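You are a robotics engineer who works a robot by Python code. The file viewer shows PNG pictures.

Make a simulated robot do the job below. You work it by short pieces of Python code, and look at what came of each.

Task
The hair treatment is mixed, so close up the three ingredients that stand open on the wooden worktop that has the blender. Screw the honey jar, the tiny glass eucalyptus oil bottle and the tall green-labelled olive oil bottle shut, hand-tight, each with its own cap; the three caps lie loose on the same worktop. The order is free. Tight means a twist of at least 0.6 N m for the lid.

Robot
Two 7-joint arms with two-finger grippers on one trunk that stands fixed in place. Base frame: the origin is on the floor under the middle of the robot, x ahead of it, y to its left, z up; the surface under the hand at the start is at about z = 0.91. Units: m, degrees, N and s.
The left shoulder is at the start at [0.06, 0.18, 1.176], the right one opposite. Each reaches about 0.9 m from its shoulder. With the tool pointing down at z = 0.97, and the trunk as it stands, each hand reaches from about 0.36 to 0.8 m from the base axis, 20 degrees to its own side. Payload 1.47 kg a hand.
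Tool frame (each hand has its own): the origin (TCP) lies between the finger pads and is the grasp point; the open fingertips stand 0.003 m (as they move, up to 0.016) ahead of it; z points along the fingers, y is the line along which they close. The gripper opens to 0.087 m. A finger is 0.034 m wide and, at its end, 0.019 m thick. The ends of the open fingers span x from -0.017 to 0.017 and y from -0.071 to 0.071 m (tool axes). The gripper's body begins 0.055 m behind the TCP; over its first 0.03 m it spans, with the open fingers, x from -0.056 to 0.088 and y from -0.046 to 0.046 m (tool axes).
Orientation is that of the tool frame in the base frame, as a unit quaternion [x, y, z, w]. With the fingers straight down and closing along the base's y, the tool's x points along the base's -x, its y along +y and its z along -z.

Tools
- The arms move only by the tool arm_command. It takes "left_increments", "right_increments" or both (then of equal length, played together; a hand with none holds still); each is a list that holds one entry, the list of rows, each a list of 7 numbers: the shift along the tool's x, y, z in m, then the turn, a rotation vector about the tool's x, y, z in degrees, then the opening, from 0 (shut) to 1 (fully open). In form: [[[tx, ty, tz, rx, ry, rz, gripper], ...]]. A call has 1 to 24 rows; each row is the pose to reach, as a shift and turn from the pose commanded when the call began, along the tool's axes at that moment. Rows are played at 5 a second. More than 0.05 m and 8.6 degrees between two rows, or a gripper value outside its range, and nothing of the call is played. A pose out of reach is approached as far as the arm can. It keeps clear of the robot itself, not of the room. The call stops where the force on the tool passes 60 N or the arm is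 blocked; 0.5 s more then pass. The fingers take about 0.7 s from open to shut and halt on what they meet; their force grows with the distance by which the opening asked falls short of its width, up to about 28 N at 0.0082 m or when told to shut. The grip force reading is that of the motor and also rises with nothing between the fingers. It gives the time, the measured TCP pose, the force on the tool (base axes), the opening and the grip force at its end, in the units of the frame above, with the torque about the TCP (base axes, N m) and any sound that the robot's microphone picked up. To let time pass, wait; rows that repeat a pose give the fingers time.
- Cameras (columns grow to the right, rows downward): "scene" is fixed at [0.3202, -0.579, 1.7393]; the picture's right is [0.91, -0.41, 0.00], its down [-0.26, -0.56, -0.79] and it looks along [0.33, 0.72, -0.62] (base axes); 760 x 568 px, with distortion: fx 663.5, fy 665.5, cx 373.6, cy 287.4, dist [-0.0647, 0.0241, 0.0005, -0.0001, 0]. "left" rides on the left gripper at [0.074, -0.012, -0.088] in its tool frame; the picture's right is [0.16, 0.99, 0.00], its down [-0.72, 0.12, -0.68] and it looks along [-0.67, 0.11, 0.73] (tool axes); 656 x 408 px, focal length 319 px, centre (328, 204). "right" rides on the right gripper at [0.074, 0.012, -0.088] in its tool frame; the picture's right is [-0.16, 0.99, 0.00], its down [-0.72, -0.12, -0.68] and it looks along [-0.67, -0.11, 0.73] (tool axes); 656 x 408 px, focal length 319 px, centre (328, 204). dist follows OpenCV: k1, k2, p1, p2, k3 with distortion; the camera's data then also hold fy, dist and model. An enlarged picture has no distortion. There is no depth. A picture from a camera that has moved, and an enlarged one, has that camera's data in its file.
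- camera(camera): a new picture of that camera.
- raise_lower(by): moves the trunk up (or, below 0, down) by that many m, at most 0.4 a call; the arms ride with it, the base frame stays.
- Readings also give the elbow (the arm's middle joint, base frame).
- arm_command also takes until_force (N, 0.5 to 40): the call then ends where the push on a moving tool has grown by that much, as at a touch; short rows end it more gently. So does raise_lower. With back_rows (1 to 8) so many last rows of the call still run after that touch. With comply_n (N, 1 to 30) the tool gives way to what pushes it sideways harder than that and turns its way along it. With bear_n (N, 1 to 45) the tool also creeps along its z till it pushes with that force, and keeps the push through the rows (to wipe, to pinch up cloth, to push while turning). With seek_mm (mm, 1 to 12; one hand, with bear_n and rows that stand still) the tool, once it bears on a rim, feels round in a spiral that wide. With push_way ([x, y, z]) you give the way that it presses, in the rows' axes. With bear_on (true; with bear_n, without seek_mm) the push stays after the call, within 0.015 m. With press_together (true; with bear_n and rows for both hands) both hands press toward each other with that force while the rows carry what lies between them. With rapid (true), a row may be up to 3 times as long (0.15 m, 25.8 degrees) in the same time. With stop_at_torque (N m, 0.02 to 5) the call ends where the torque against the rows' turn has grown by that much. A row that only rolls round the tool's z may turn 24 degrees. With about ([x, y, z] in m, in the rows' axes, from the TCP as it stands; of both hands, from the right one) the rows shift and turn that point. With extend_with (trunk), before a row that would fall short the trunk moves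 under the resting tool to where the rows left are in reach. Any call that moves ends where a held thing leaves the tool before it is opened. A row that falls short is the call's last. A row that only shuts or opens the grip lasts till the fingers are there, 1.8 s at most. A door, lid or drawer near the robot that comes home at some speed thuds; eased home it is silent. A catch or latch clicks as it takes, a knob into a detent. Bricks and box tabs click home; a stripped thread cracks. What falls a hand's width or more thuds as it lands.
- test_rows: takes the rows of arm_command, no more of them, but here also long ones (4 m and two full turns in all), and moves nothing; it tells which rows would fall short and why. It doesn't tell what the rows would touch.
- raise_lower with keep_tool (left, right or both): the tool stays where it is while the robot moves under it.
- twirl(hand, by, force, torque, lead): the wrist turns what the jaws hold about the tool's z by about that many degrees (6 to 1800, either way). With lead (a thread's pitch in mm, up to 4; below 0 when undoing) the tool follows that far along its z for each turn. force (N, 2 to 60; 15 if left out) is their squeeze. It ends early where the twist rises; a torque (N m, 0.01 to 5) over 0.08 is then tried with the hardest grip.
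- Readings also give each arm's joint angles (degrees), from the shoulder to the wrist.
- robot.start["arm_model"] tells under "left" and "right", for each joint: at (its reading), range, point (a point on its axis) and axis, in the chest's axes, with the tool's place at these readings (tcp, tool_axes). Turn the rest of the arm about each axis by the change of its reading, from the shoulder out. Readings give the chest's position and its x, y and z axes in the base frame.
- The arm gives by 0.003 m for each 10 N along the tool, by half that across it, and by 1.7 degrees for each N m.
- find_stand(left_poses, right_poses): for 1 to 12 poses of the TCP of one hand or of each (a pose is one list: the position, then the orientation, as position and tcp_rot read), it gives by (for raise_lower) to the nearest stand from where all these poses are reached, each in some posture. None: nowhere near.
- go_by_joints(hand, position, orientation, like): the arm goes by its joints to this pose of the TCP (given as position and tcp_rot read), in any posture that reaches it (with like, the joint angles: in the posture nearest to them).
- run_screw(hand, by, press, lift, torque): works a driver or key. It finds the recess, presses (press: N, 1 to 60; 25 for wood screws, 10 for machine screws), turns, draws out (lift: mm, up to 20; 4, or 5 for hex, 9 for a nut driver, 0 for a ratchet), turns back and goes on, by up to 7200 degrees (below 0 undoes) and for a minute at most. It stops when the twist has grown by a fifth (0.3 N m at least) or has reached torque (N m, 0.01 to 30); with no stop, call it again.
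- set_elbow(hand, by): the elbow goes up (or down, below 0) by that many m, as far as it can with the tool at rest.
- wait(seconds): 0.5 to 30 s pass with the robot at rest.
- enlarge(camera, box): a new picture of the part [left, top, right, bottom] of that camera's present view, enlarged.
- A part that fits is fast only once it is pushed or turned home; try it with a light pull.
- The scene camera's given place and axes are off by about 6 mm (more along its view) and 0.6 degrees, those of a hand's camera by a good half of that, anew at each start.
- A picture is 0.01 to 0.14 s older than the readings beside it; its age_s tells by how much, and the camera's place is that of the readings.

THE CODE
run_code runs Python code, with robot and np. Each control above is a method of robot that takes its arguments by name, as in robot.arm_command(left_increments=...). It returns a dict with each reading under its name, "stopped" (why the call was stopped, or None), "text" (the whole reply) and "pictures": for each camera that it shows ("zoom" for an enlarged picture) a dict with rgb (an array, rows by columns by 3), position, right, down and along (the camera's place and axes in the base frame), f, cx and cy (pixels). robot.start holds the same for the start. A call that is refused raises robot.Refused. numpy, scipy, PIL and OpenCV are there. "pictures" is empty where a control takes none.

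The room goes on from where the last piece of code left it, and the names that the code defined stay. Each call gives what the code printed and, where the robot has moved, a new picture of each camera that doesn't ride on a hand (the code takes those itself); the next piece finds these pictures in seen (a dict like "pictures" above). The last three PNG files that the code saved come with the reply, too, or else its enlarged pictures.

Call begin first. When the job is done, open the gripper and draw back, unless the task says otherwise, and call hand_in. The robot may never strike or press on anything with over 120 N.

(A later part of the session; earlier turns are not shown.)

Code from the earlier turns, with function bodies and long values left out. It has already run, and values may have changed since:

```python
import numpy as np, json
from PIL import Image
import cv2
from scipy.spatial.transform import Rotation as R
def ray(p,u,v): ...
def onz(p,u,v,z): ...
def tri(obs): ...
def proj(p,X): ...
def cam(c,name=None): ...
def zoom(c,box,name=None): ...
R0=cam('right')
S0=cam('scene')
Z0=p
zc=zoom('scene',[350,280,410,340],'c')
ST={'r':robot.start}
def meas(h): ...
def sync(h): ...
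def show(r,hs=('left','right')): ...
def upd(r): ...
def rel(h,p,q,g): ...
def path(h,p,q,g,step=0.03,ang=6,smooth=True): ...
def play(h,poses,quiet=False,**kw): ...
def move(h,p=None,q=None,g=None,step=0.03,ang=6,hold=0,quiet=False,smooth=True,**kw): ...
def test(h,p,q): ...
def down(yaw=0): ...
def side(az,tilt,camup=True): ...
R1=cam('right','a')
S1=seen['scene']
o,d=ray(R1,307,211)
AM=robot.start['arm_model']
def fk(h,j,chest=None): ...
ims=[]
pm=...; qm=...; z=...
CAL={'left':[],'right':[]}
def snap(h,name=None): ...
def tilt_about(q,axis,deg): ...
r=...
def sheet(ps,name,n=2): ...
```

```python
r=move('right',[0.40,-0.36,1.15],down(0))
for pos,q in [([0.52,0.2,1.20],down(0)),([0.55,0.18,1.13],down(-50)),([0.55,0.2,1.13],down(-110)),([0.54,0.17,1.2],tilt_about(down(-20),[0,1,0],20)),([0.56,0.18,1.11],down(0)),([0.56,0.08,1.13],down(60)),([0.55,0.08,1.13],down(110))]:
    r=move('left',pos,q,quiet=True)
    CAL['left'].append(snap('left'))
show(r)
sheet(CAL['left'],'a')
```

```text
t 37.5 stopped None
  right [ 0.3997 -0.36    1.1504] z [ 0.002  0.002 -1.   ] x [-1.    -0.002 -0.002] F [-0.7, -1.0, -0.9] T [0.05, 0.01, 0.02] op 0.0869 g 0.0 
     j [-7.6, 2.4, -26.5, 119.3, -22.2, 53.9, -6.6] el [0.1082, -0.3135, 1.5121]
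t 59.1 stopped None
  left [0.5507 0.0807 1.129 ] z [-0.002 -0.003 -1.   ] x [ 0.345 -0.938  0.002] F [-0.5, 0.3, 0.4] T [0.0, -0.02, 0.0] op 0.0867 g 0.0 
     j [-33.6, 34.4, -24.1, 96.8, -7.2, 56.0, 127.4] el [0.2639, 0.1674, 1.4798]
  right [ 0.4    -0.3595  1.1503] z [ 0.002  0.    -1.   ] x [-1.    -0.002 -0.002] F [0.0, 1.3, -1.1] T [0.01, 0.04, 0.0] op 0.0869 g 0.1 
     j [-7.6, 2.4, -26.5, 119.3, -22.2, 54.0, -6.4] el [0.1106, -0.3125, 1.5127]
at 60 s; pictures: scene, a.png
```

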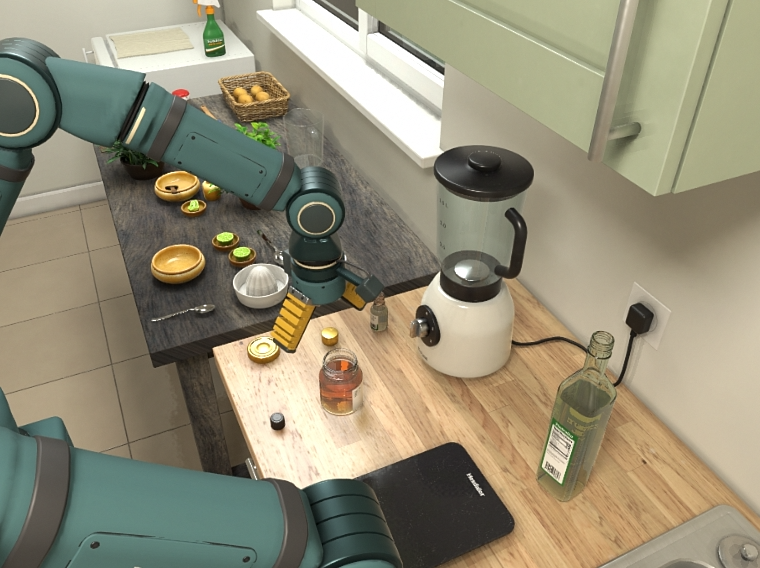

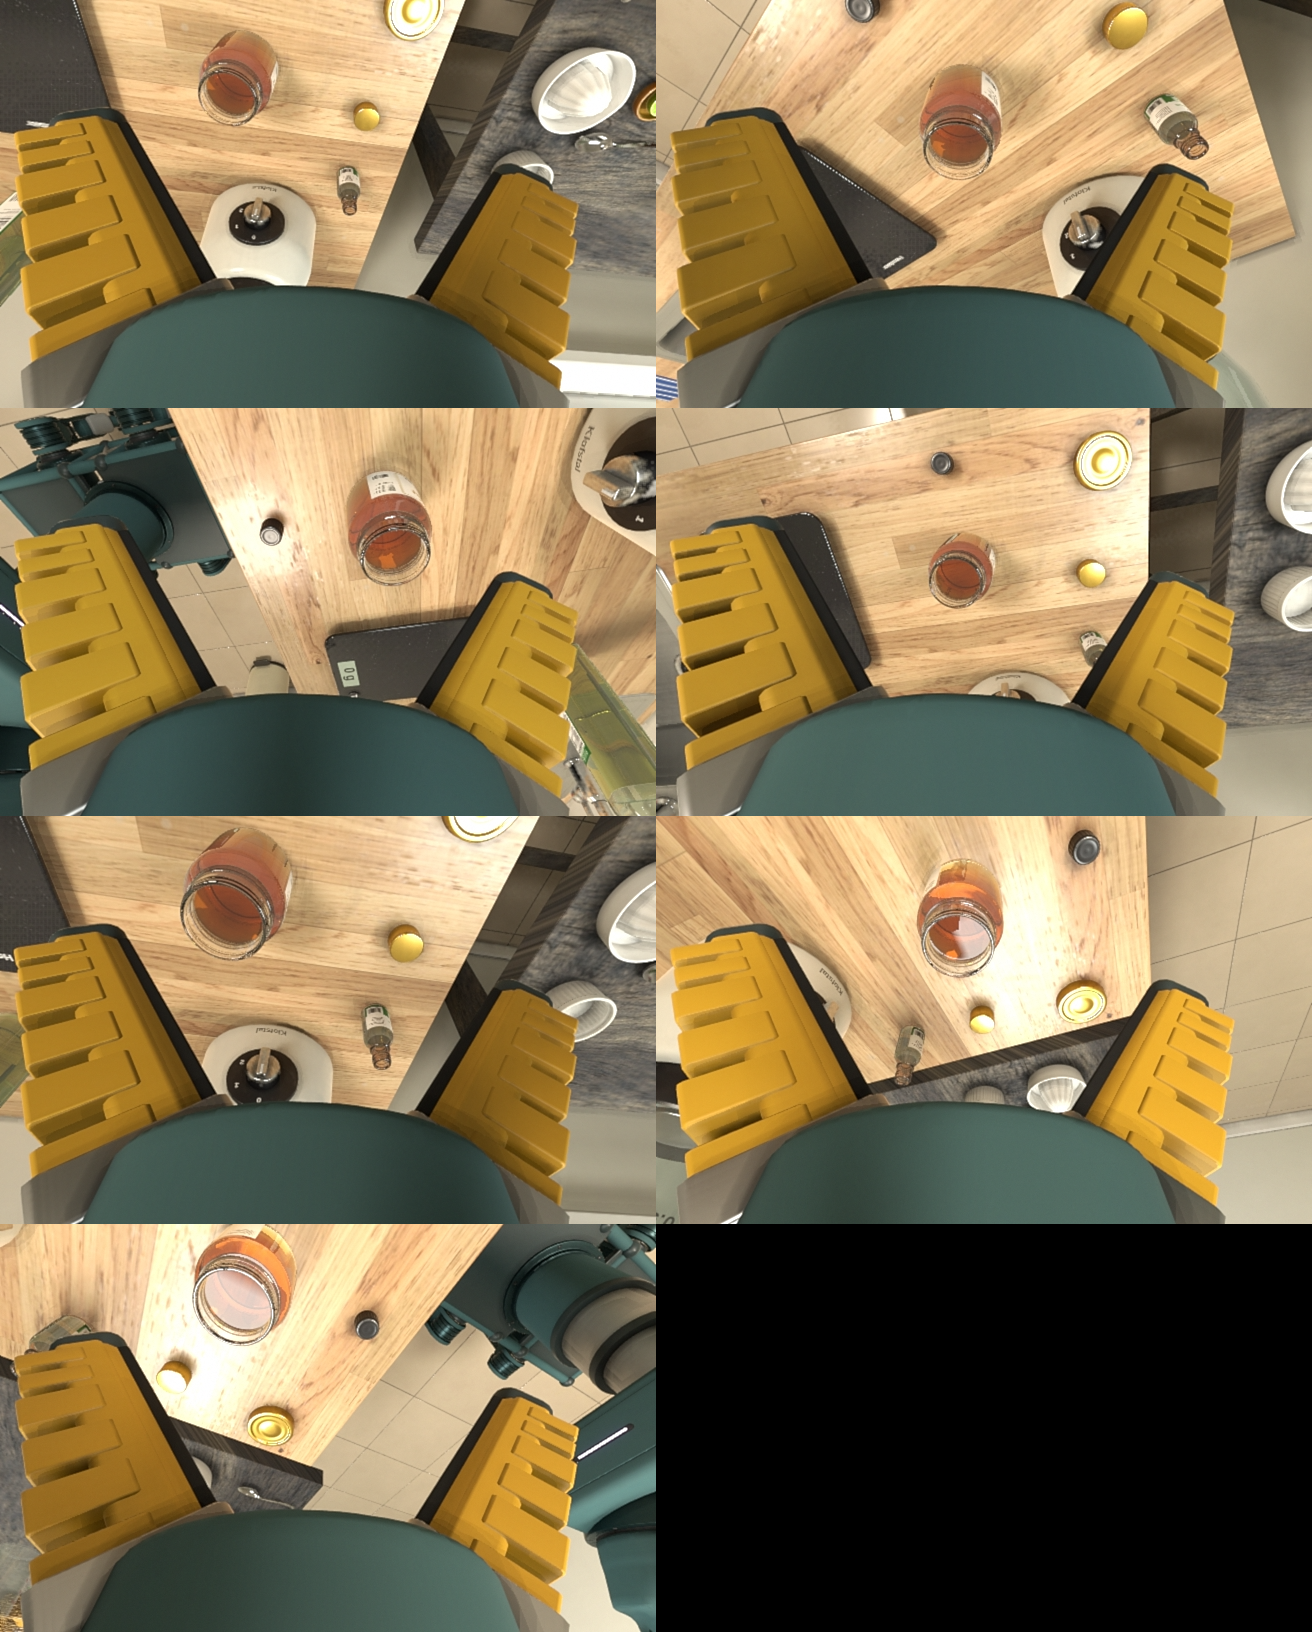

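```python
from scipy.optimize import least_squares
CORR={'left':np.zeros(6),'right':np.zeros(6),'scene':np.zeros(6)}
def fix(p,c=None,corr=None):
    c=c or p['hand'];x=(corr or CORR)[c]
    M=np.stack([p['right'],p['down'],p['along']],1)
    U,_,Vt=np.linalg.svd(M);M=U@Vt
    M2=M@R.from_rotvec(x[3:]).as_matrix()
    q=dict(p);q['position']=np.array(p['position'])+M@x[:3];q['right'],q['down'],q['along']=M2.T
    return q
def rays(p,uv):
    uv=np.asarray(uv,float)
    if p.get('dist') is not None:
        K=np.array([[p['f'],0,p['cx']],[0,p.get('fy',p['f']),p['cy']],[0,0,1]])
        xy=cv2.undistortPoints(uv[:,None,:],K,np.array(p['dist'],float))[:,0]
    else: xy=(uv-[p['cx'],p['cy']])/p['f']
    return xy[:,:1]*p['right']+xy[:,1:]*p['down']+p['along']
def onzs(p,uv,z):
    d=rays(p,uv);return p['position']+d*((z-p['position'][2])/d[:,2:3])
res=0.001;X0,Y0,NX,NY=0.42,-0.28,420,620
def rect(p,z):
    gx,gy=np.meshgrid(X0+res*np.arange(NX),Y0+res*np.arange(NY),indexing='ij')
    P=np.stack([gx.ravel(),gy.ravel(),np.full(gx.size,z)],1)
    uv=proj(p,P).astype(np.float32);front=((P-p['position'])@p['along'])>0.02
    im=p['rgb'];g=cv2.cvtColor(im,cv2.COLOR_RGB2GRAY).astype(np.float32)
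    hsv=cv2.cvtColor(im,cv2.COLOR_RGB2HSV)
    m=((hsv[...,0]>5)&(hsv[...,0]<32)&(hsv[...,1]<150)&(hsv[...,2]>110)).astype(np.uint8)
    m=cv2.morphologyEx(m,cv2.MORPH_CLOSE,np.ones((5,5),np.uint8))
    mx=uv[:,0].reshape(NX,NY);my=uv[:,1].reshape(NX,NY)
    G=cv2.remap(g,mx,my,cv2.INTER_CUBIC);M=cv2.remap(m,mx,my,cv2.INTER_NEAREST)*front.reshape(NX,NY)
    G=cv2.GaussianBlur(G,(0,0),0.9)-cv2.GaussianBlur(G,(0,0),4)
    return G,M
S0['hand']='scene'
Zs=zoom('scene',[220,300,520,525]);Zs['hand']='scene'
views=CAL['left']+CAL['right']+[S0,Zs]
ZT=0.91
def match(S):
    fx=[fix(p) for p in views];RS=[rect(p,ZT) for p in fx];out=[];W=16
    for i in range(len(views)):
        for j in range(i+1,len(views)):
            if views[i]['hand']=='scene': continue
            Gi,Mi=RS[i];Gj,Mj=RS[j];a=[];b=[]
            for x in range(W+S,NX-W-S,20):
                for y in range(W+S,NY-W-S,20):
                    if Mi[x-W:x+W+1,y-W:y+W+1].min()==0 or Mj[x-W:x+W+1,y-W:y+W+1].min()==0: continue
                    c=cv2.matchTemplate(Gj[x-W-S:x+W+S+1,y-W-S:y+W+S+1],Gi[x-W:x+W+1,y-W:y+W+1],cv2.TM_CCOEFF_NORMED)
                    k=np.unravel_index(c.argmax(),c.shape)
                    if c[k]<0.75 or min(k)==0 or max(k)==2*S: continue
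                    n=c[k[0]-1:k[0]+2,k[1]-1:k[1]+2]
                    H=np.array([[n[0,1]+n[2,1]-2*n[1,1],(n[2,2]+n[0,0]-n[0,2]-n[2,0])/4],[0,n[1,0]+n[1,2]-2*n[1,1]]]);H[1,0]=H[0,1]
                    if np.linalg.eigvalsh(H).max()>-0.03: continue
                    d=np.array(k)-S-np.linalg.solve(H,[(n[2,1]-n[0,1])/2,(n[1,2]-n[1,0])/2])
                    a.append([X0+res*x,Y0+res*y,ZT]);b.append([X0+res*(x+d[0]),Y0+res*(y+d[1]),ZT])
            if len(a)>2: out.append((i,j,proj(fx[i],np.array(a)),proj(fx[j],np.array(b))))
    return out
def solve(ms):
    def f(x):
        co={'left':x[:6],'right':x[6:12],'scene':x[12:18]};fx=[fix(p,corr=co) for p in views]
        e=[((onzs(fx[i],a,x[18])-onzs(fx[j],b,x[18]))[:,:2]*1000).ravel() for i,j,a,b in ms]
        return np.concatenate(e+[x[:18]/np.array(([0.004]*3+[0.007]*3)*3)*0.5])
    s=least_squares(f,np.r_[CORR['left'],CORR['right'],CORR['scene'],ZT],loss='soft_l1',f_scale=0.4,x_scale=0.001)
    return s
for S in (16,5):
    ms=match(S);s=solve(ms);x=s.x
    CORR={'left':x[:6],'right':x[6:12],'scene':x[12:18]};ZT=x[18]
    print(len(ms),sum(len(m[2]) for m in ms),'median',np.median(np.abs(s.fun)),ZT,CORR)
print([(i,j,len(a)) for i,j,a,b in ms])
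```

```text
100 3379 median 0.6011810248980759 0.9102074590284897 {'left': array([0.0031, 0.0023, 0.0092, 0.0026, 0.001 , 0.0051]), 'right': array([ 0.0023, -0.004 , -0.0007, -0.0037,  0.0035,  0.0007]), 'scene': array([0.0033, 0.0027, 0.004 , 0.004 , 0.0071, 0.0034])}
101 3755 median 0.6285779228255226 0.9101432123568214 {'left': array([0.0032, 0.0021, 0.0093, 0.0022, 0.0007, 0.0053]), 'right': array([ 0.0021, -0.0039, -0.0004, -0.0034,  0.0039,  0.001 ]), 'scene': array([0.0002, 0.0024, 0.0048, 0.0032, 0.0099, 0.0017])}
[(0, 1, 51), (0, 2, 23), (0, 3, 59), (0, 4, 58), (0, 5, 13), (0, 6, 3), (0, 7, 21), (0, 8, 8), (0, 9, 32), (0, 10, 45), (0, 11, 28), (0, 12, 21), (0, 13, 24), (0, 14, 23), (1, 2, 47), (1, 3, 66), (1, 4, 32), (1, 5, 13), (1, 6, 6), (1, 7, 46), (1, 8, 18), (1, 9, 52), (1, 10, 55), (1, 11, 55), (1, 12, 23), (1, 13, 37), (1, 14, 34), (2, 3, 49), (2, 4, 15), (2, 5, 17), (2, 6, 8), (2, 7, 31), (2, 8, 18), (2, 9, 36), (2, 10, 34), (2, 11, 40), (2, 12, 18), (2, 13, 26), (2, 14, 26), (3, 4, 42), (3, 5, 20), (3, 6, 25), (3, 7, 41), (3, 8, 38), (3, 9, 38), (3, 10, 64), (3, 11, 67), (3, 12, 30), (3, 13, 43), (3, 14, 32), (4, 5, 7), (4, 7, 13), (4, 8, 7), (4, 9, 18), (4, 10, 27), (4, 11, 17), (4, 12, 14), (4, 13, 18), (4, 14, 17), (5, 6, 35), (5, 7, 61), (5, 8, 41), (5, 9, 49), (5, 10, 13), (5, 11, 22), (5, 12, 8), (5, 13, 29), (5, 14, 36), (6, 7, 22), (6, 8, 43), (6, 9, 10), (6, 11, 16), (6, 13, 14), (6, 14, 18), (7, 8, 51), (7, 9, 101), (7, 10, 61), (7, 11, 83), (7, 12, 30), (7, 13, 124), (7, 14, 107), (8, 9, 25), (8, 10, 11), (8, 11, 34), (8, 12, 4), (8, 13, 33), (8, 14, 49), (9, 10, 76), (9, 11, 84), (9, 12, 38), (9, 13, 76), (9, 14, 82), (10, 11, 84), (10, 12, 51), (10, 13, 52), (10, 14, 46), (11, 12, 59), (11, 13, 67), (11, 14, 63), (12, 13, 32), (12, 14, 26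)]
at 60 s; pictures: 072_zoom.png
```

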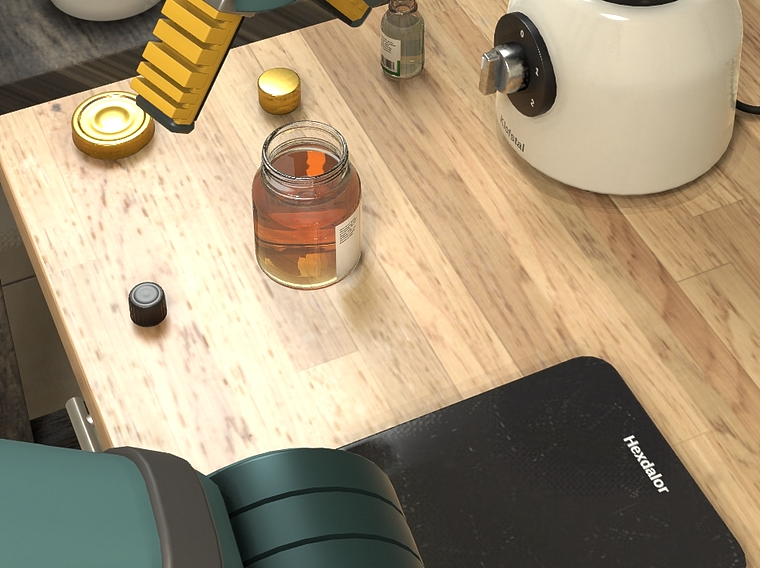

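```python
def pert(p,x):
    return fix(p,'x',{'x':x})
NV=13
def build(x):
    co={'left':x[:6],'right':x[6:12],'scene':x[12:18]};fx=[fix(p,corr=co) for p in views]
    for k in range(NV): fx[k]=pert(fx[k],x[19+6*k:25+6*k])
    return fx
def f2(x):
    fx=build(x)
    e=[((onzs(fx[i],a,x[18])-onzs(fx[j],b,x[18]))[:,:2]*1000).ravel() for i,j,a,b in ms]
    return np.concatenate(e+[x[:18]/np.array(([0.004,0.004,0.007]+[0.007]*3)*3),x[19:]/np.array(([0.0004]*3+[0.002]*3)*NV)])
s=least_squares(f2,np.r_[CORR['left'],CORR['right'],CORR['scene'],ZT,np.zeros(6*NV)],loss='soft_l1',f_scale=1.0,x_scale=0.001,max_nfev=30)
x=s.x;print(np.median(np.abs(s.fun)),x[:18].reshape(3,6),x[18]);print(x[19:].reshape(-1,6))
FX=build(x)
CORR2={'left':x[:6],'right':x[6:12],'scene':x[12:18]}
print('honey',tri([(FX[0],231,96),(FX[1],957-656,149),(FX[2],393,556-408),(FX[3],960-656,582-408),(FX[4],227,917-816),(FX[5],958-656,947-816),(FX[6],236,1305-1224)]))
print('black',tri([(FX[2],272,536-408),(FX[3],941-656,463-408),(FX[5],1085-656,849-816),(FX[6],366,1328-1224),(FX[7],411,115),(FX[9],470,430-408)]))
print('gold',tri([(FX[0],367,118),(FX[1],1127-656,28),(FX[3],1092-656,574-408),(FX[4],407,947-816),(FX[6],173,1381-1224)]))
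print('lid',tri([(FX[3],1105-656,460-408),(FX[5],1082-656,1003-816),(FX[6],270,1429-1224),(FX[7],428,210),(FX[11],605,875-816)]))
print('euc',tri([(FX[0],349,209),(FX[1],1195-656,149),(FX[4],381,1062-816),(FX[5],903-656,1082-816),(FX[7],302,275)]))
```

```text
0.10372330601128577 [[ 0.0042  0.0026  0.0086  0.0019 -0.0008  0.0028]
 [ 0.0014 -0.0028 -0.0022 -0.0023  0.0064  0.0021]
 [ 0.0007  0.0006  0.0035  0.0029  0.0091  0.0013]] 0.9112381559976034
[[-0.     -0.0004  0.0004  0.0016  0.0012  0.001 ]
 [-0.0002  0.0002 -0.0001  0.      0.0003 -0.0006]
 [ 0.0001  0.      0.0002  0.0003 -0.0003  0.0005]
 [ 0.      0.      0.      0.0004  0.0005 -0.0003]
 [ 0.0003  0.0002 -0.0004 -0.0005 -0.0004  0.0008]
 [-0.0001 -0.0011 -0.0001 -0.0008  0.0002 -0.0005]
 [ 0.      0.0003 -0.     -0.0006 -0.0019 -0.0006]
 [ 0.0003  0.001  -0.     -0.0009  0.0006 -0.0012]
 [-0.0003 -0.0001 -0.0003  0.0002  0.0003  0.0004]
 [ 0.0003  0.0008 -0.0001 -0.0016  0.0007  0.0003]
 [-0.0003 -0.0003  0.0009  0.002   0.0007  0.    ]
 [-0.0002 -0.0006  0.0005  0.0002 -0.0014  0.0001]
 [ 0.0002 -0.0001 -0.0004  0.     -0.0007  0.0005]]
honey (array([0.5922, 0.1254, 1.0017]), [0.0012, 0.0014, 0.0017, 0.0033, 0.0018, 0.0017, 0.0019])
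black (array([0.4806, 0.12  , 0.9251]), [0.0016, 0.0008, 0.0003, 0.0013, 0.0013, 0.0009])
gold (array([0.6305, 0.2712, 0.9283]), [0.0006, 0.0007, 0.0003, 0.0005, 0.0008])
lid (array([0.5102, 0.2933, 0.9198]), [0.0001, 0.0019, 0.0004, 0.001, 0.0007])
euc (array([0.7255, 0.2653, 0.9912]), [0.0002, 0.0007, 0.0011, 0.0029, 0.0018])
at 60 s; pictures: none, as the robot has not moved
```

```python
CORR=CORR2;ZT=0.911
def circ(c,r,n=72,ax=None):
    t=np.linspace(0,2*np.pi,n,endpoint=False);P=r*np.stack([np.cos(t),np.sin(t),0*t],1)
    if ax is not None: P=ax.apply(P)
    return np.array(c)+P
def crop(p,c,half,circles=(),size=400,pts=()):
    c=np.array(c);u=proj(p,c)[0];dep=(c-p['position'])@p['along'];h=half*p['f']/dep;k=size/(2*h)
    M=np.array([[k,0,-(u[0]-h)*k],[0,k,-(u[1]-h)*k]])
    M2=M.copy();M2[:,2]+=0.5*k*PIXOFF
    im=cv2.warpAffine(p['rgb'],M2,(size,size),flags=cv2.INTER_CUBIC)
    cols=[(255,0,0),(0,0,255),(0,200,0),(255,0,255),(0,255,255)]
    for i,P in enumerate(circles):
        for w in proj(p,P)@M[:,:2].T+M[:,2]: cv2.circle(im,(int(round(w[0])),int(round(w[1]))),1,cols[i%5],-1)
    return im
PIXOFF=0
H=np.array([0.5922,0.1254])
cs=[circ([*H,1.002],0.0245),circ([*H,0.915],0.032),circ([*H,0.975],0.032)]
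sheet([crop(FX[i],[*H,0.97],0.065,cs) for i in (0,1,2,3,4,5,6,7,8,9,13,14)],'a',4)
Ld=np.array([0.5102,0.2933])
cs=[circ([*Ld,0.911],0.028),circ([*Ld,0.924],0.028)]
sheet([crop(FX[i],[*Ld,0.92],0.04,cs) for i in (3,5,6,7,8,11,13,14)],'b',4)
```

```text
at 60 s; pictures: a.png, b.png
```

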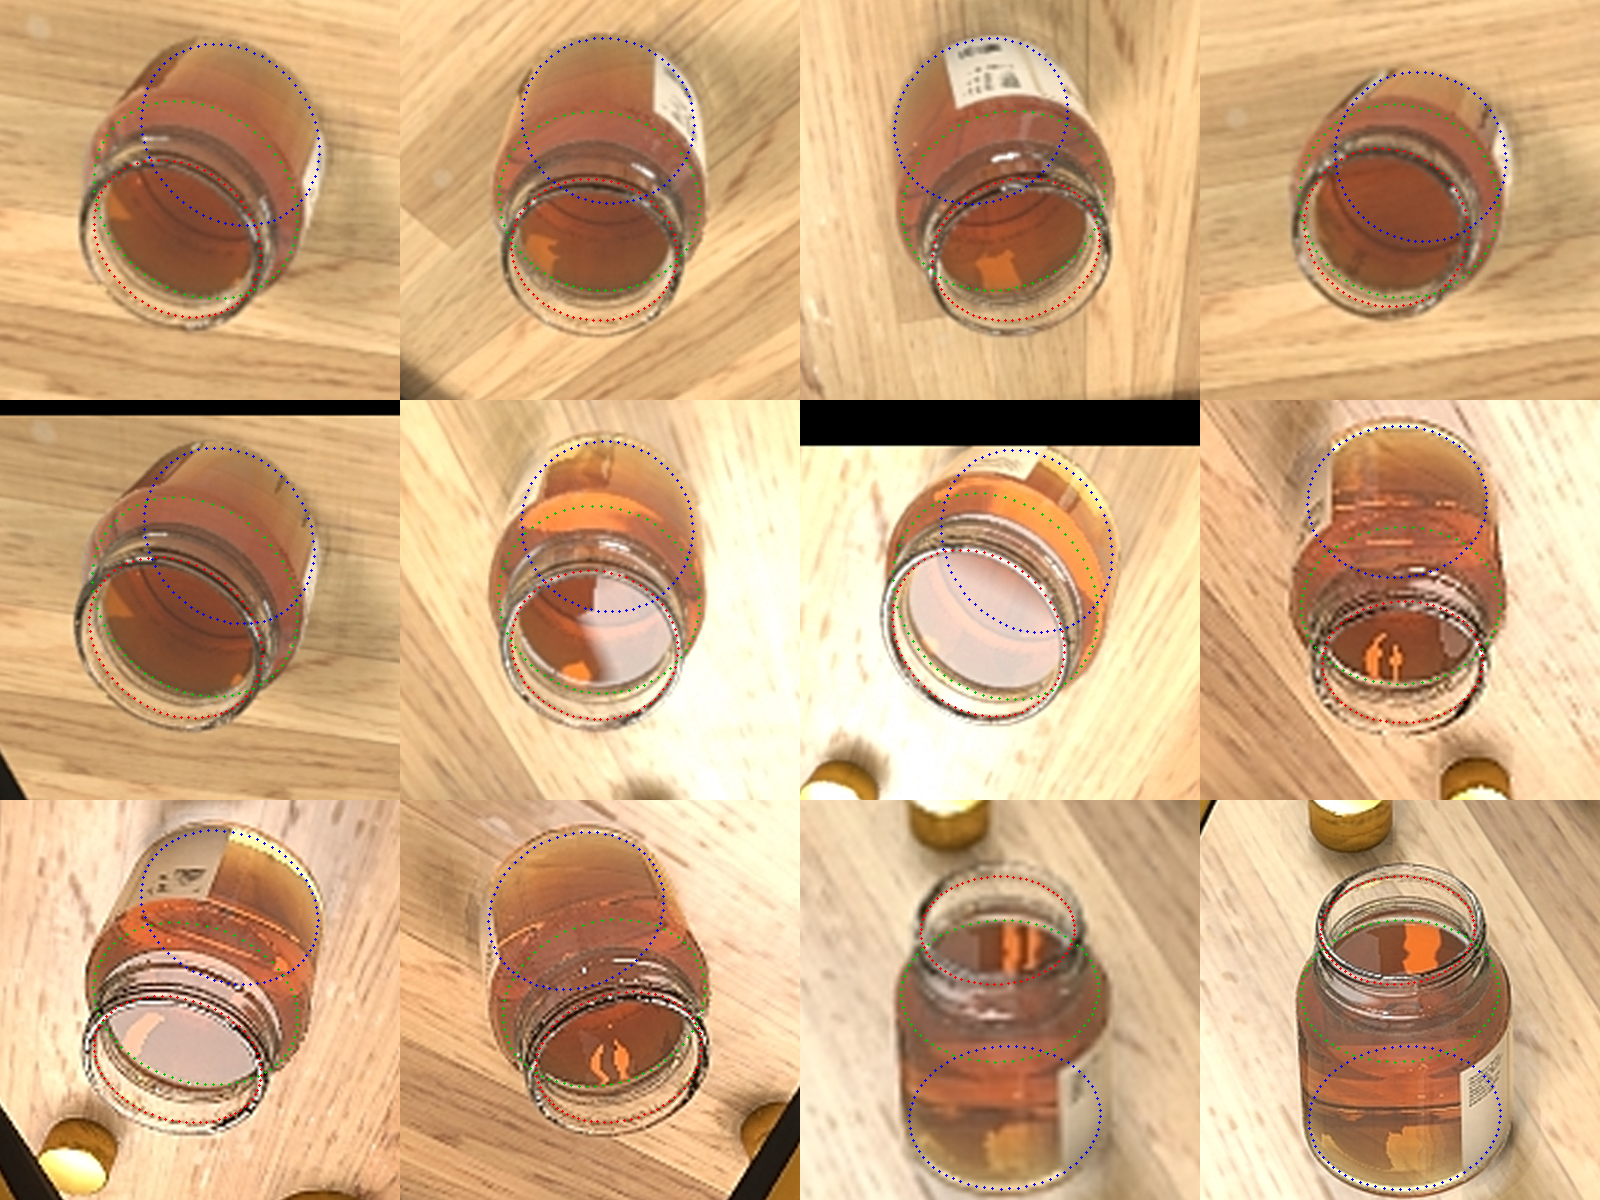

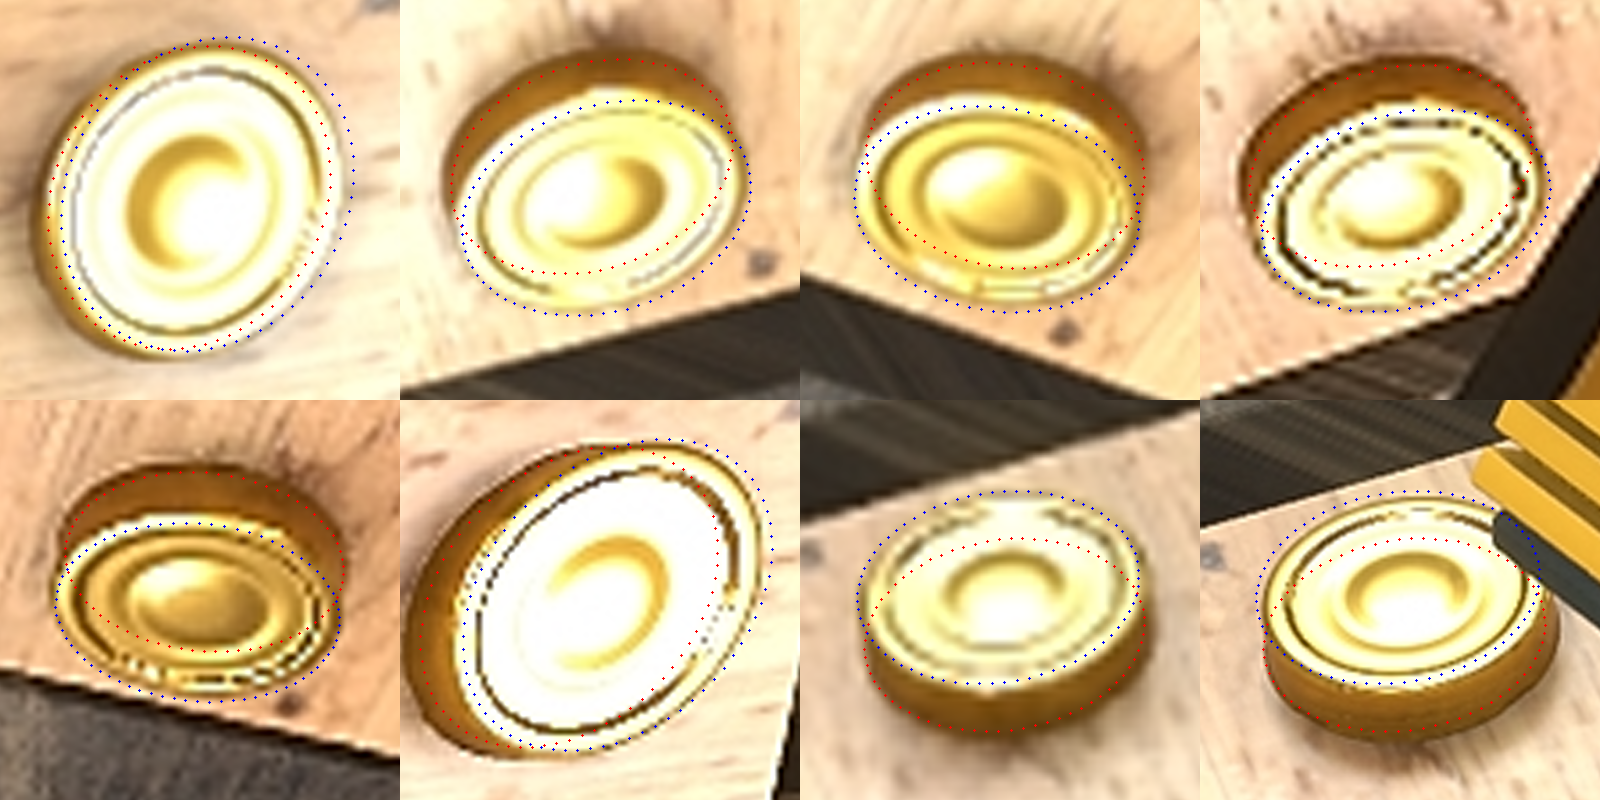

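```python
zf=fix(z,'scene')
def ontool(p,uv,pm,qm,x=0.017):
    o,d=ray(p,*uv);o=qm.inv().apply(o-pm);d=qm.inv().apply(d);return (o+d*(x-o[0])/d[0])[1:]*1000
for nm,L in [('1.0 R',[(440,281),(585,430),(598,441),(650,428)]),('1.0 L',[(232,342),(138,456),(122,470),(72,455)]),('0.7 R',[(433,282),(468,335),(502,455),(506,474),(566,470)]),('0.7 L',[(254,345),(228,470),(226,490),(165,491)]),('.35 R',[(447,332),(442,455),(428,478),(488,487)]),('.35 L',[(283,365),(300,465),(303,486),(245,497)]),('0',[(365,455),(365,470),(385,492),(420,478)])]:
    print(nm,[ontool(zf,u,pm,qm).round(1).tolist() for u in L])
G=np.array([0.6305,0.2712]);B=np.array([0.4806,0.12]);E=np.array([0.7255,0.2653])
cs=[circ([*G,0.911],0.015,36),circ([*G,0.931],0.015,36)]
a=[crop(FX[i],[*G,0.92],0.025,cs) for i in (0,1,3,4,6,7,10,14)]
cs=[circ([*B,0.911],0.011,36),circ([*B,0.930],0.011,36)]
a+=[crop(FX[i],[*B,0.92],0.025,cs) for i in (2,3,5,6,7,8,9,14)]
sheet(a,'a',4)
cs=[circ([*E,0.911],0.017,36),circ([*E,0.992],0.009,36),circ([*E,0.96],0.017,36)]
Zc=fix(zc,'scene')
sheet([crop(p,[*E,0.955],0.055,cs) for p in [FX[0],FX[1],FX[4],FX[5],FX[7],FX[11],fix(Z0,'scene'),Zc]],'b',4)
```

```text
1.0 R [[-19.9, -53.9], [-55.7, -5.1], [-59.1, -1.2], [-72.3, -4.6]]
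1.0 L [[30.5, -38.8], [56.3, -4.5], [60.7, -0.2], [72.4, -5.9]]
0.7 R [[-18.2, -53.7], [-26.4, -37.3], [-34.7, 1.7], [-35.7, 8.2], [-51.1, 7.9]]
0.7 L [[25.3, -37.5], [34.4, 1.7], [35.4, 8.4], [50.7, 7.6]]
.35 R [[-21.4, -38.5], [-19.5, 0.6], [-15.8, 8.1], [-31.1, 12.2]]
.35 L [[18.7, -30.9], [16.3, 1.4], [16.0, 8.4], [30.8, 11.1]]
0 [[-0.1, -0.8], [0.1, 4.2], [-4.7, 12.0], [-13.8, 7.9]]
at 60 s; pictures: a.png, b.png
```

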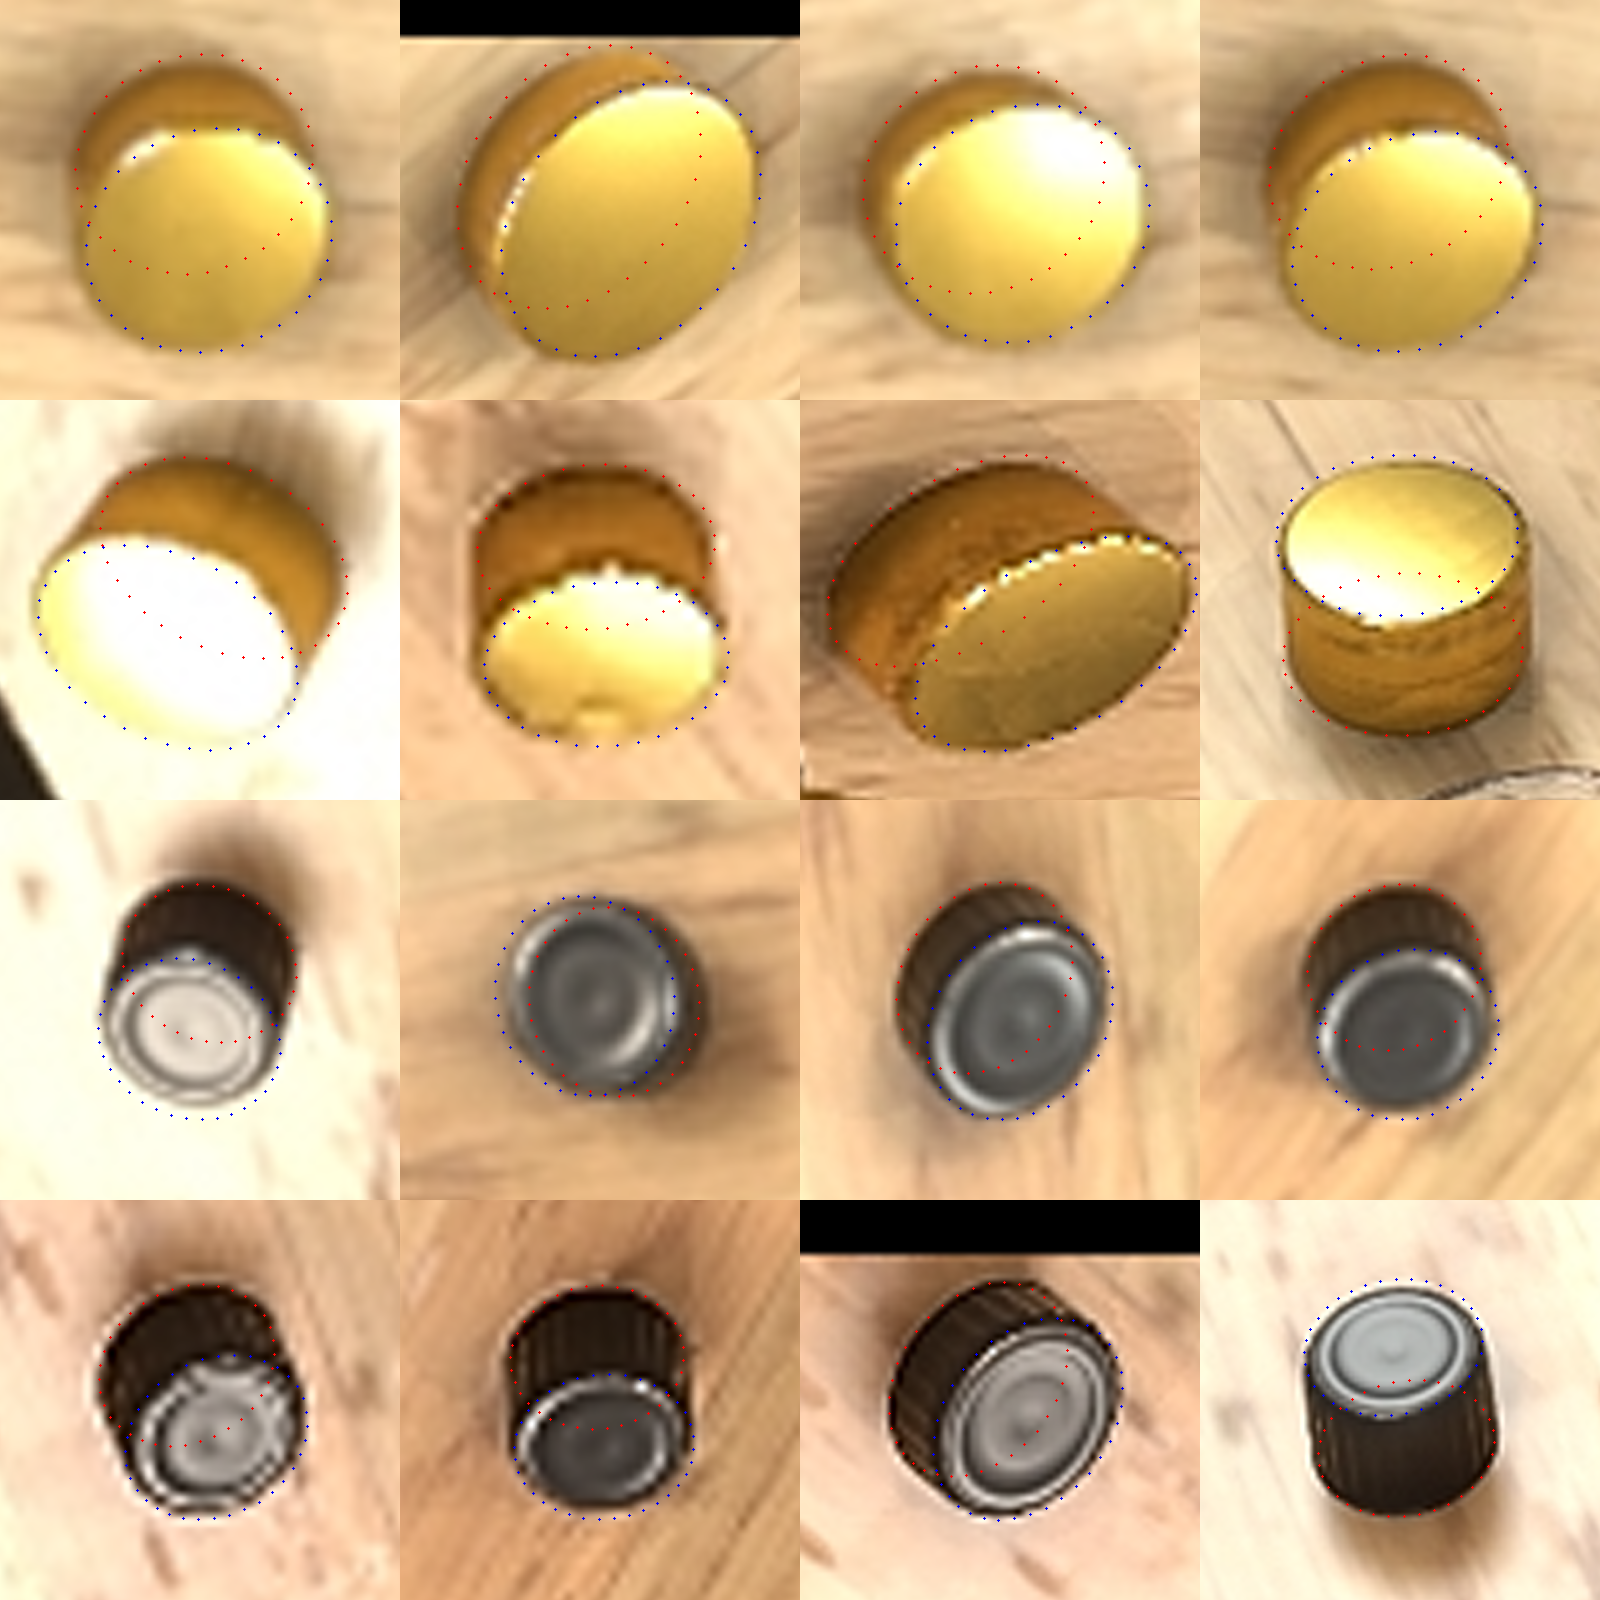

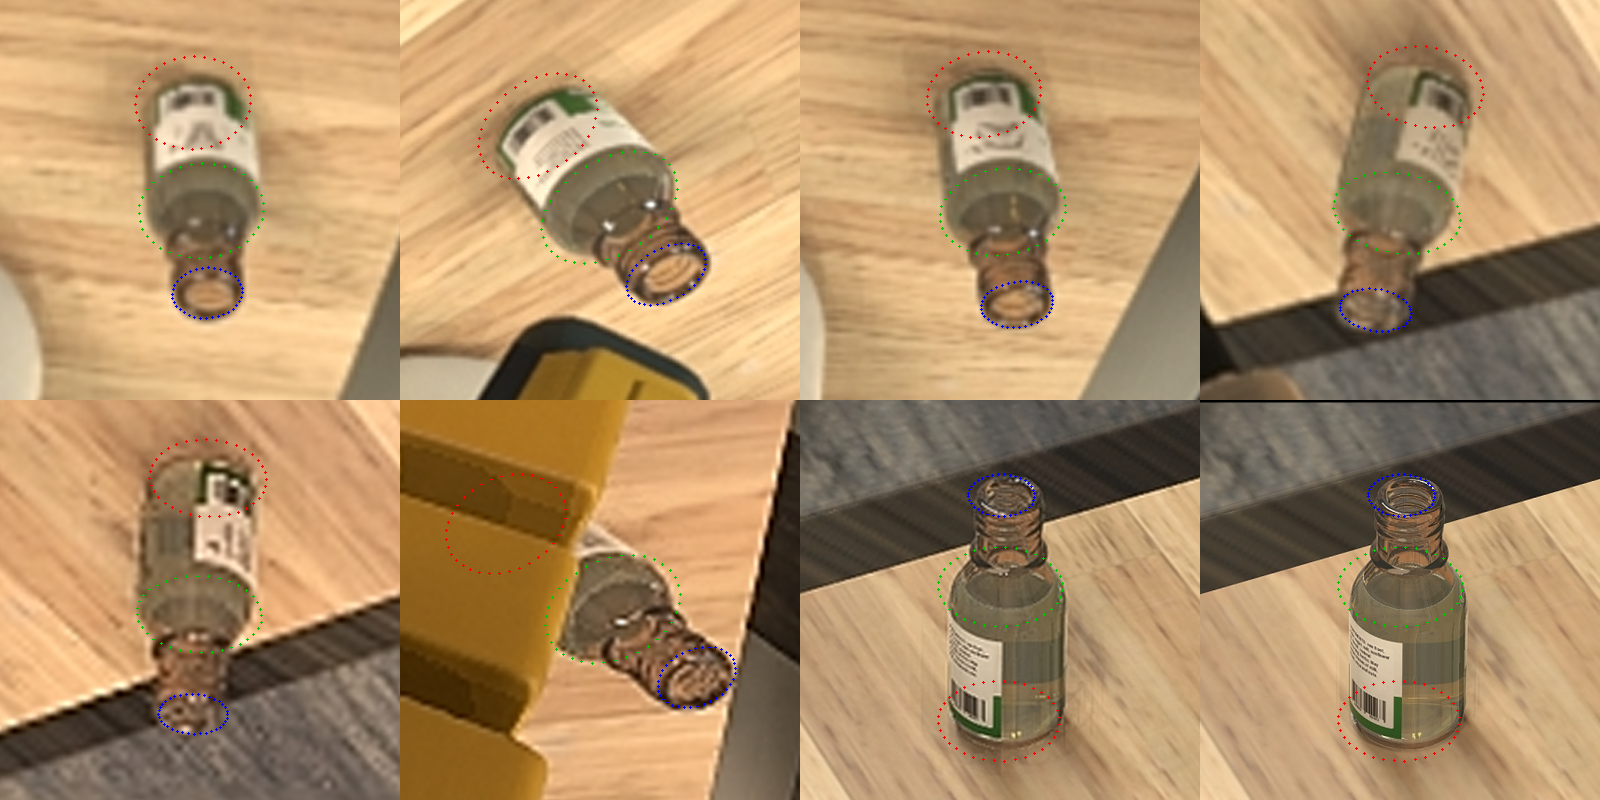

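```python
r=move('left',[0.53,0.08,1.15],down(-18),g=0.62,quiet=True)
r=upd(robot.wait(seconds=0.5));pm,qm=meas('left')
def szoom(c,half,name=None):
    c=np.array(c);Sx=fix(S0);u=proj(Sx,c)[0];h=half*Sx['f']/((c-Sx['position'])@Sx['along'])
    p=zoom('scene',[max(0,u[0]-h*1.338),max(0,u[1]-h),min(760,u[0]+h*1.338),min(568,u[1]+h)],name);p['hand']='scene';return fix(p)
def boxpts(c,half,Rm=np.eye(3),d=0.004,edges=False):
    g=[np.linspace(-h,h,max(2,int(2*h/d)+1)) for h in half]
    P=np.stack(np.meshgrid(*g,indexing='ij'),-1).reshape(-1,3)
    k=(np.abs(np.abs(P)-half)<1e-9).sum(1)
    return P[k>=(2 if edges else 1)]@Rm.T+c
def handpts(h,op,edges=False):
    sg=-1 if h=='left' else 1
    al=np.array([-0.67,-0.11*sg,0.73]);dn=np.array([-0.72,-0.12*sg,-0.68]);rt=np.array([-0.16*sg,0.99,0])
    M=np.stack([rt,dn,al],1)
    parts={'cam':boxpts(np.array([0.074,0.012*sg,-0.088])-al*0.014,np.array([0.015,0.015,0.014]),M,edges=edges),
      'box':boxpts(np.array([-0.047,0,-0.09]),np.array([0.009,0.017,0.022]),edges=edges),
      'body':np.vstack([circ([0,0,zz],0.038,48) for zz in ((-0.058,-0.12) if edges else np.arange(-0.058,-0.16,-0.005))]),
      'wrist':np.vstack([circ([0,0,-0.192+0.05*np.sin(a)],0.05*np.cos(a),40) for a in ((0,) if edges else np.linspace(-1.5,1.5,20))]),
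      'stalk':np.linspace([0.035,0,-0.115],[0.075,0.012*sg,-0.10],12)}
    yi=np.interp(op,[0,0.032,0.062,0.087],[0,0.016,0.0355,0.056]);zt=np.interp(op,[0,0.032,0.062,0.087],[0.013,0.014,0.010,0.002]);ym=np.interp(op,[0,0.032,0.062,0.087],[0.014,0.019,0.026,0.031])
    prof=np.vstack([np.linspace([0.018,-0.055],[ym,-0.037],5),np.linspace([ym,-0.037],[yi,zt],12),np.linspace([yi,zt],[yi+0.019,zt],5),np.linspace([yi+0.019,zt],[ym+0.024,-0.04],12),np.linspace([ym+0.024,-0.04],[0.046,-0.07],8)])
    parts['fing']=np.array([[xx,s*y,zz] for xx in ((-0.017,0.017) if edges else np.linspace(-0.017,0.017,7)) for s in (-1,1) for y,zz in prof])
    return parts
def draw(p,P,col=(255,0,0),im=None):
    im=p['rgb'].copy() if im is None else im
    for w in proj(p,P): cv2.circle(im,(int(round(w[0])),int(round(w[1]))),1,col,-1)
    return im
zz_=szoom(pm+[0,0,0.1],0.13)
Image.fromarray(draw(zz_,pm+qm.apply(np.vstack(list(handpts('left',0.055,True).values()))))).resize((1520,1136),Image.BICUBIC).save('a.png')
```

```text
at 65 s; pictures: scene, a.png
```

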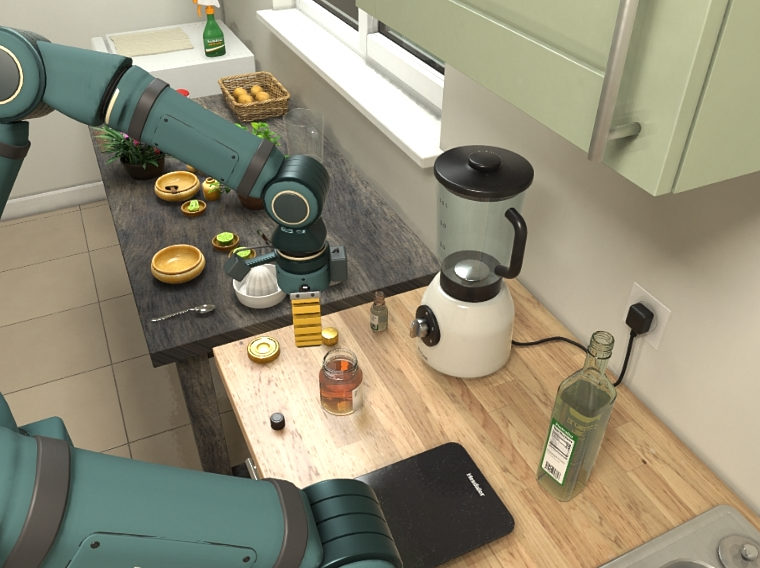

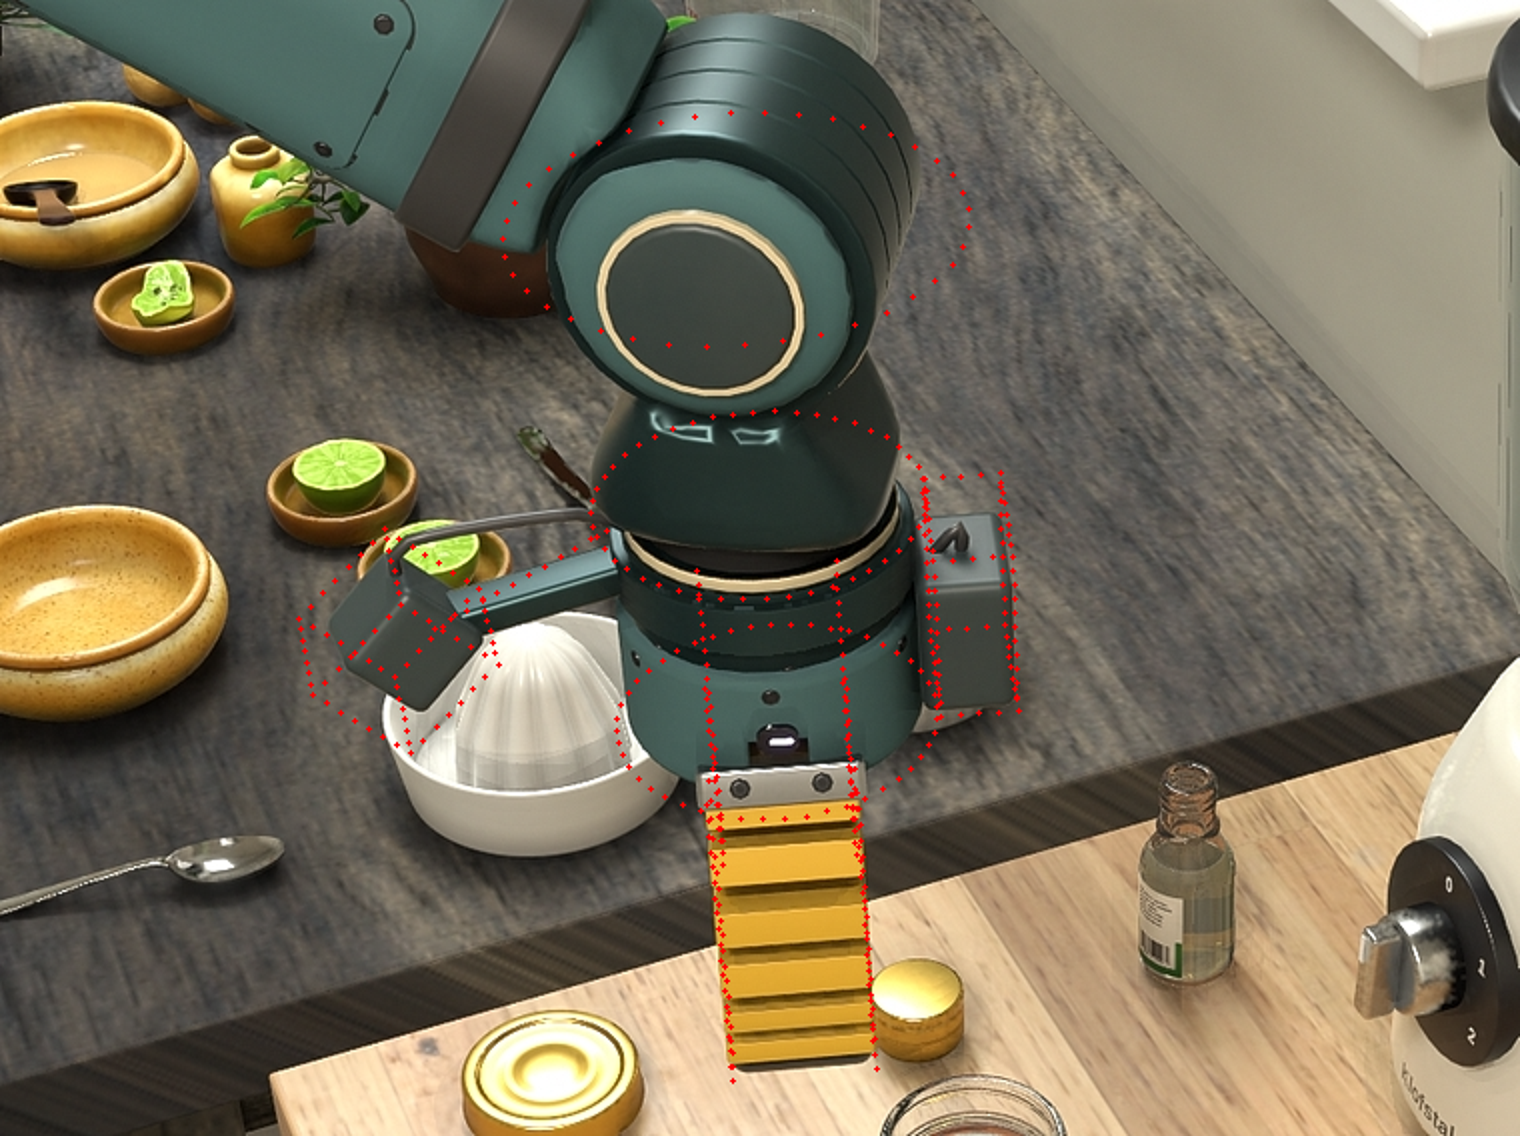

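```python
from scipy.spatial import cKDTree
def cloud(h,p,q,op): return np.array(p)+q.apply(np.vstack(list(handpts(h,op).values())))
def clear(pl,ql,ol,pr,qr,orr):
    return cKDTree(cloud('right',pr,qr,orr)).query(cloud('left',pl,ql,ol))[0].min()
H=np.array([0.5925,0.1250])
for tilt,zh in ((10,0.96),(13,0.957),(16,0.954),(20,0.952)):
    q=side(45,tilt);pr=np.array([*H,zh])-0.006*q.as_matrix()[:,2]
    print(tilt,'lowest',cloud('right',pr,q,0.062)[:,2].min().round(4),[int(1000*clear([*H,1.006],down(y),0.06,pr,q,0.062)) for y in range(30,-200,-20)])
def ik(h,p,q,j0,w=0.02,chest=None):
    lo,hi=np.array(AM[h]['range']).T;j0=np.clip(np.array(j0,float),lo+1,hi-1)
    def f(j):
        t,M,_,_=fk(h,j,chest)
        return np.r_[(t-p)*1000,(R.from_matrix(M).inv()*q).as_rotvec()*300,(j-j0)*w*0.1]
    s=least_squares(f,j0,bounds=(lo,hi),max_nfev=60)
    return s.x,np.linalg.norm(s.fun[:6])
def iks(h,p,q,n=20,seed=0):
    rng=np.random.default_rng(seed);lo,hi=np.array(AM[h]['range']).T;out=[]
    for _ in range(n):
        j,e=ik(h,np.array(p),q,rng.uniform(lo,hi)*0.7)
        if e<1: out.append(j)
    for j in sorted(out,key=lambda j:-fk(h,j)[2][3][2]): print(j.round(0),'el',fk(h,j)[2][3].round(2))
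    return out
q=side(45,13)
o=iks('right',[*H,0.957],q,30)
test('right',[0.52,0.05,1.05],q)
```

```text
10 lowest 0.9177 [2, 11, 4, 2, 3, 2, 8, 12, 14, 13, 11, 4]
13 lowest 0.9191 [5, 12, 2, 2, 1, 2, 6, 11, 12, 10, 12, 2]
16 lowest 0.9206 [7, 11, 1, 1, 1, 2, 4, 6, 7, 5, 11, 1]
20 lowest 0.9247 [8, 8, 1, 0, 1, 2, 2, 1, 1, 2, 8, 1]
[ -35.   71.  -23.  109.  -22.  -68. -172.] el [ 0.36 -0.03  1.32]
[ -35.   71.  -23.  109.  -22.  -68. -172.] el [ 0.36 -0.03  1.32]
[ -35.   71.  -23.  109.  -22.  -68. -172.] el [ 0.36 -0.03  1.32]
[ -35.   71.  -23.  109.  -22.  -68. -172.] el [ 0.36 -0.03  1.32]
[ -37.   72.  -26.  109.  -22.  -69. -170.] el [ 0.35 -0.02  1.32]
[ -49.   79.  -40.  109.  -17.  -74. -155.] el [0.32 0.05 1.3 ]
[ -50.   80.  -41.  109.  -16.  -74. -154.] el [0.31 0.05 1.3 ]
[ 126.  -84.  134.  109.  -14.  -76. -148.] el [0.3  0.08 1.28]
[ 10.  73.  28. 109. 154.  48. -42.] el [ 0.41 -0.25  1.23]
[ 11.  73.  28. 109. -26. -48. 137.] el [ 0.41 -0.25  1.23]
[ 12.  73.  29. 109. 154.  47. -44.] el [ 0.41 -0.26  1.23]
[ 14.  75.  32. 109. -25. -46. 133.] el [ 0.41 -0.26  1.21]
[ 15.  75.  33. 109. 155.  46. -48.] el [ 0.41 -0.27  1.21]
[ 15.  75.  33. 109. -25. -45. 131.] el [ 0.41 -0.27  1.21]
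[ 15.  76.  34. 109. 155.  45. -50.] el [ 0.41 -0.27  1.21]
[ 18.  77.  36. 109. -24. -44. 127.] el [ 0.41 -0.28  1.19]
[ 20.  79.  39. 109. 157.  43. -58.] el [ 0.41 -0.29  1.18]
[ 26.  84.  46. 109. -19. -40. 110.] el [ 0.4  -0.31  1.14]
[ 32.  92.  55. 109. -13. -37.  94.] el [ 0.38 -0.33  1.09]
[ 37.  99.  60. 109.  -7. -35.  80.] el [ 0.37 -0.33  1.04]
[ 37.  99.  61. 109.  -7. -35.  79.] el [ 0.37 -0.33  1.04]
[ 41. 108.  67. 109.   2. -35.  60.] el [ 0.34 -0.32  0.99]
every row is in reach
at 65 s; pictures: scene
```

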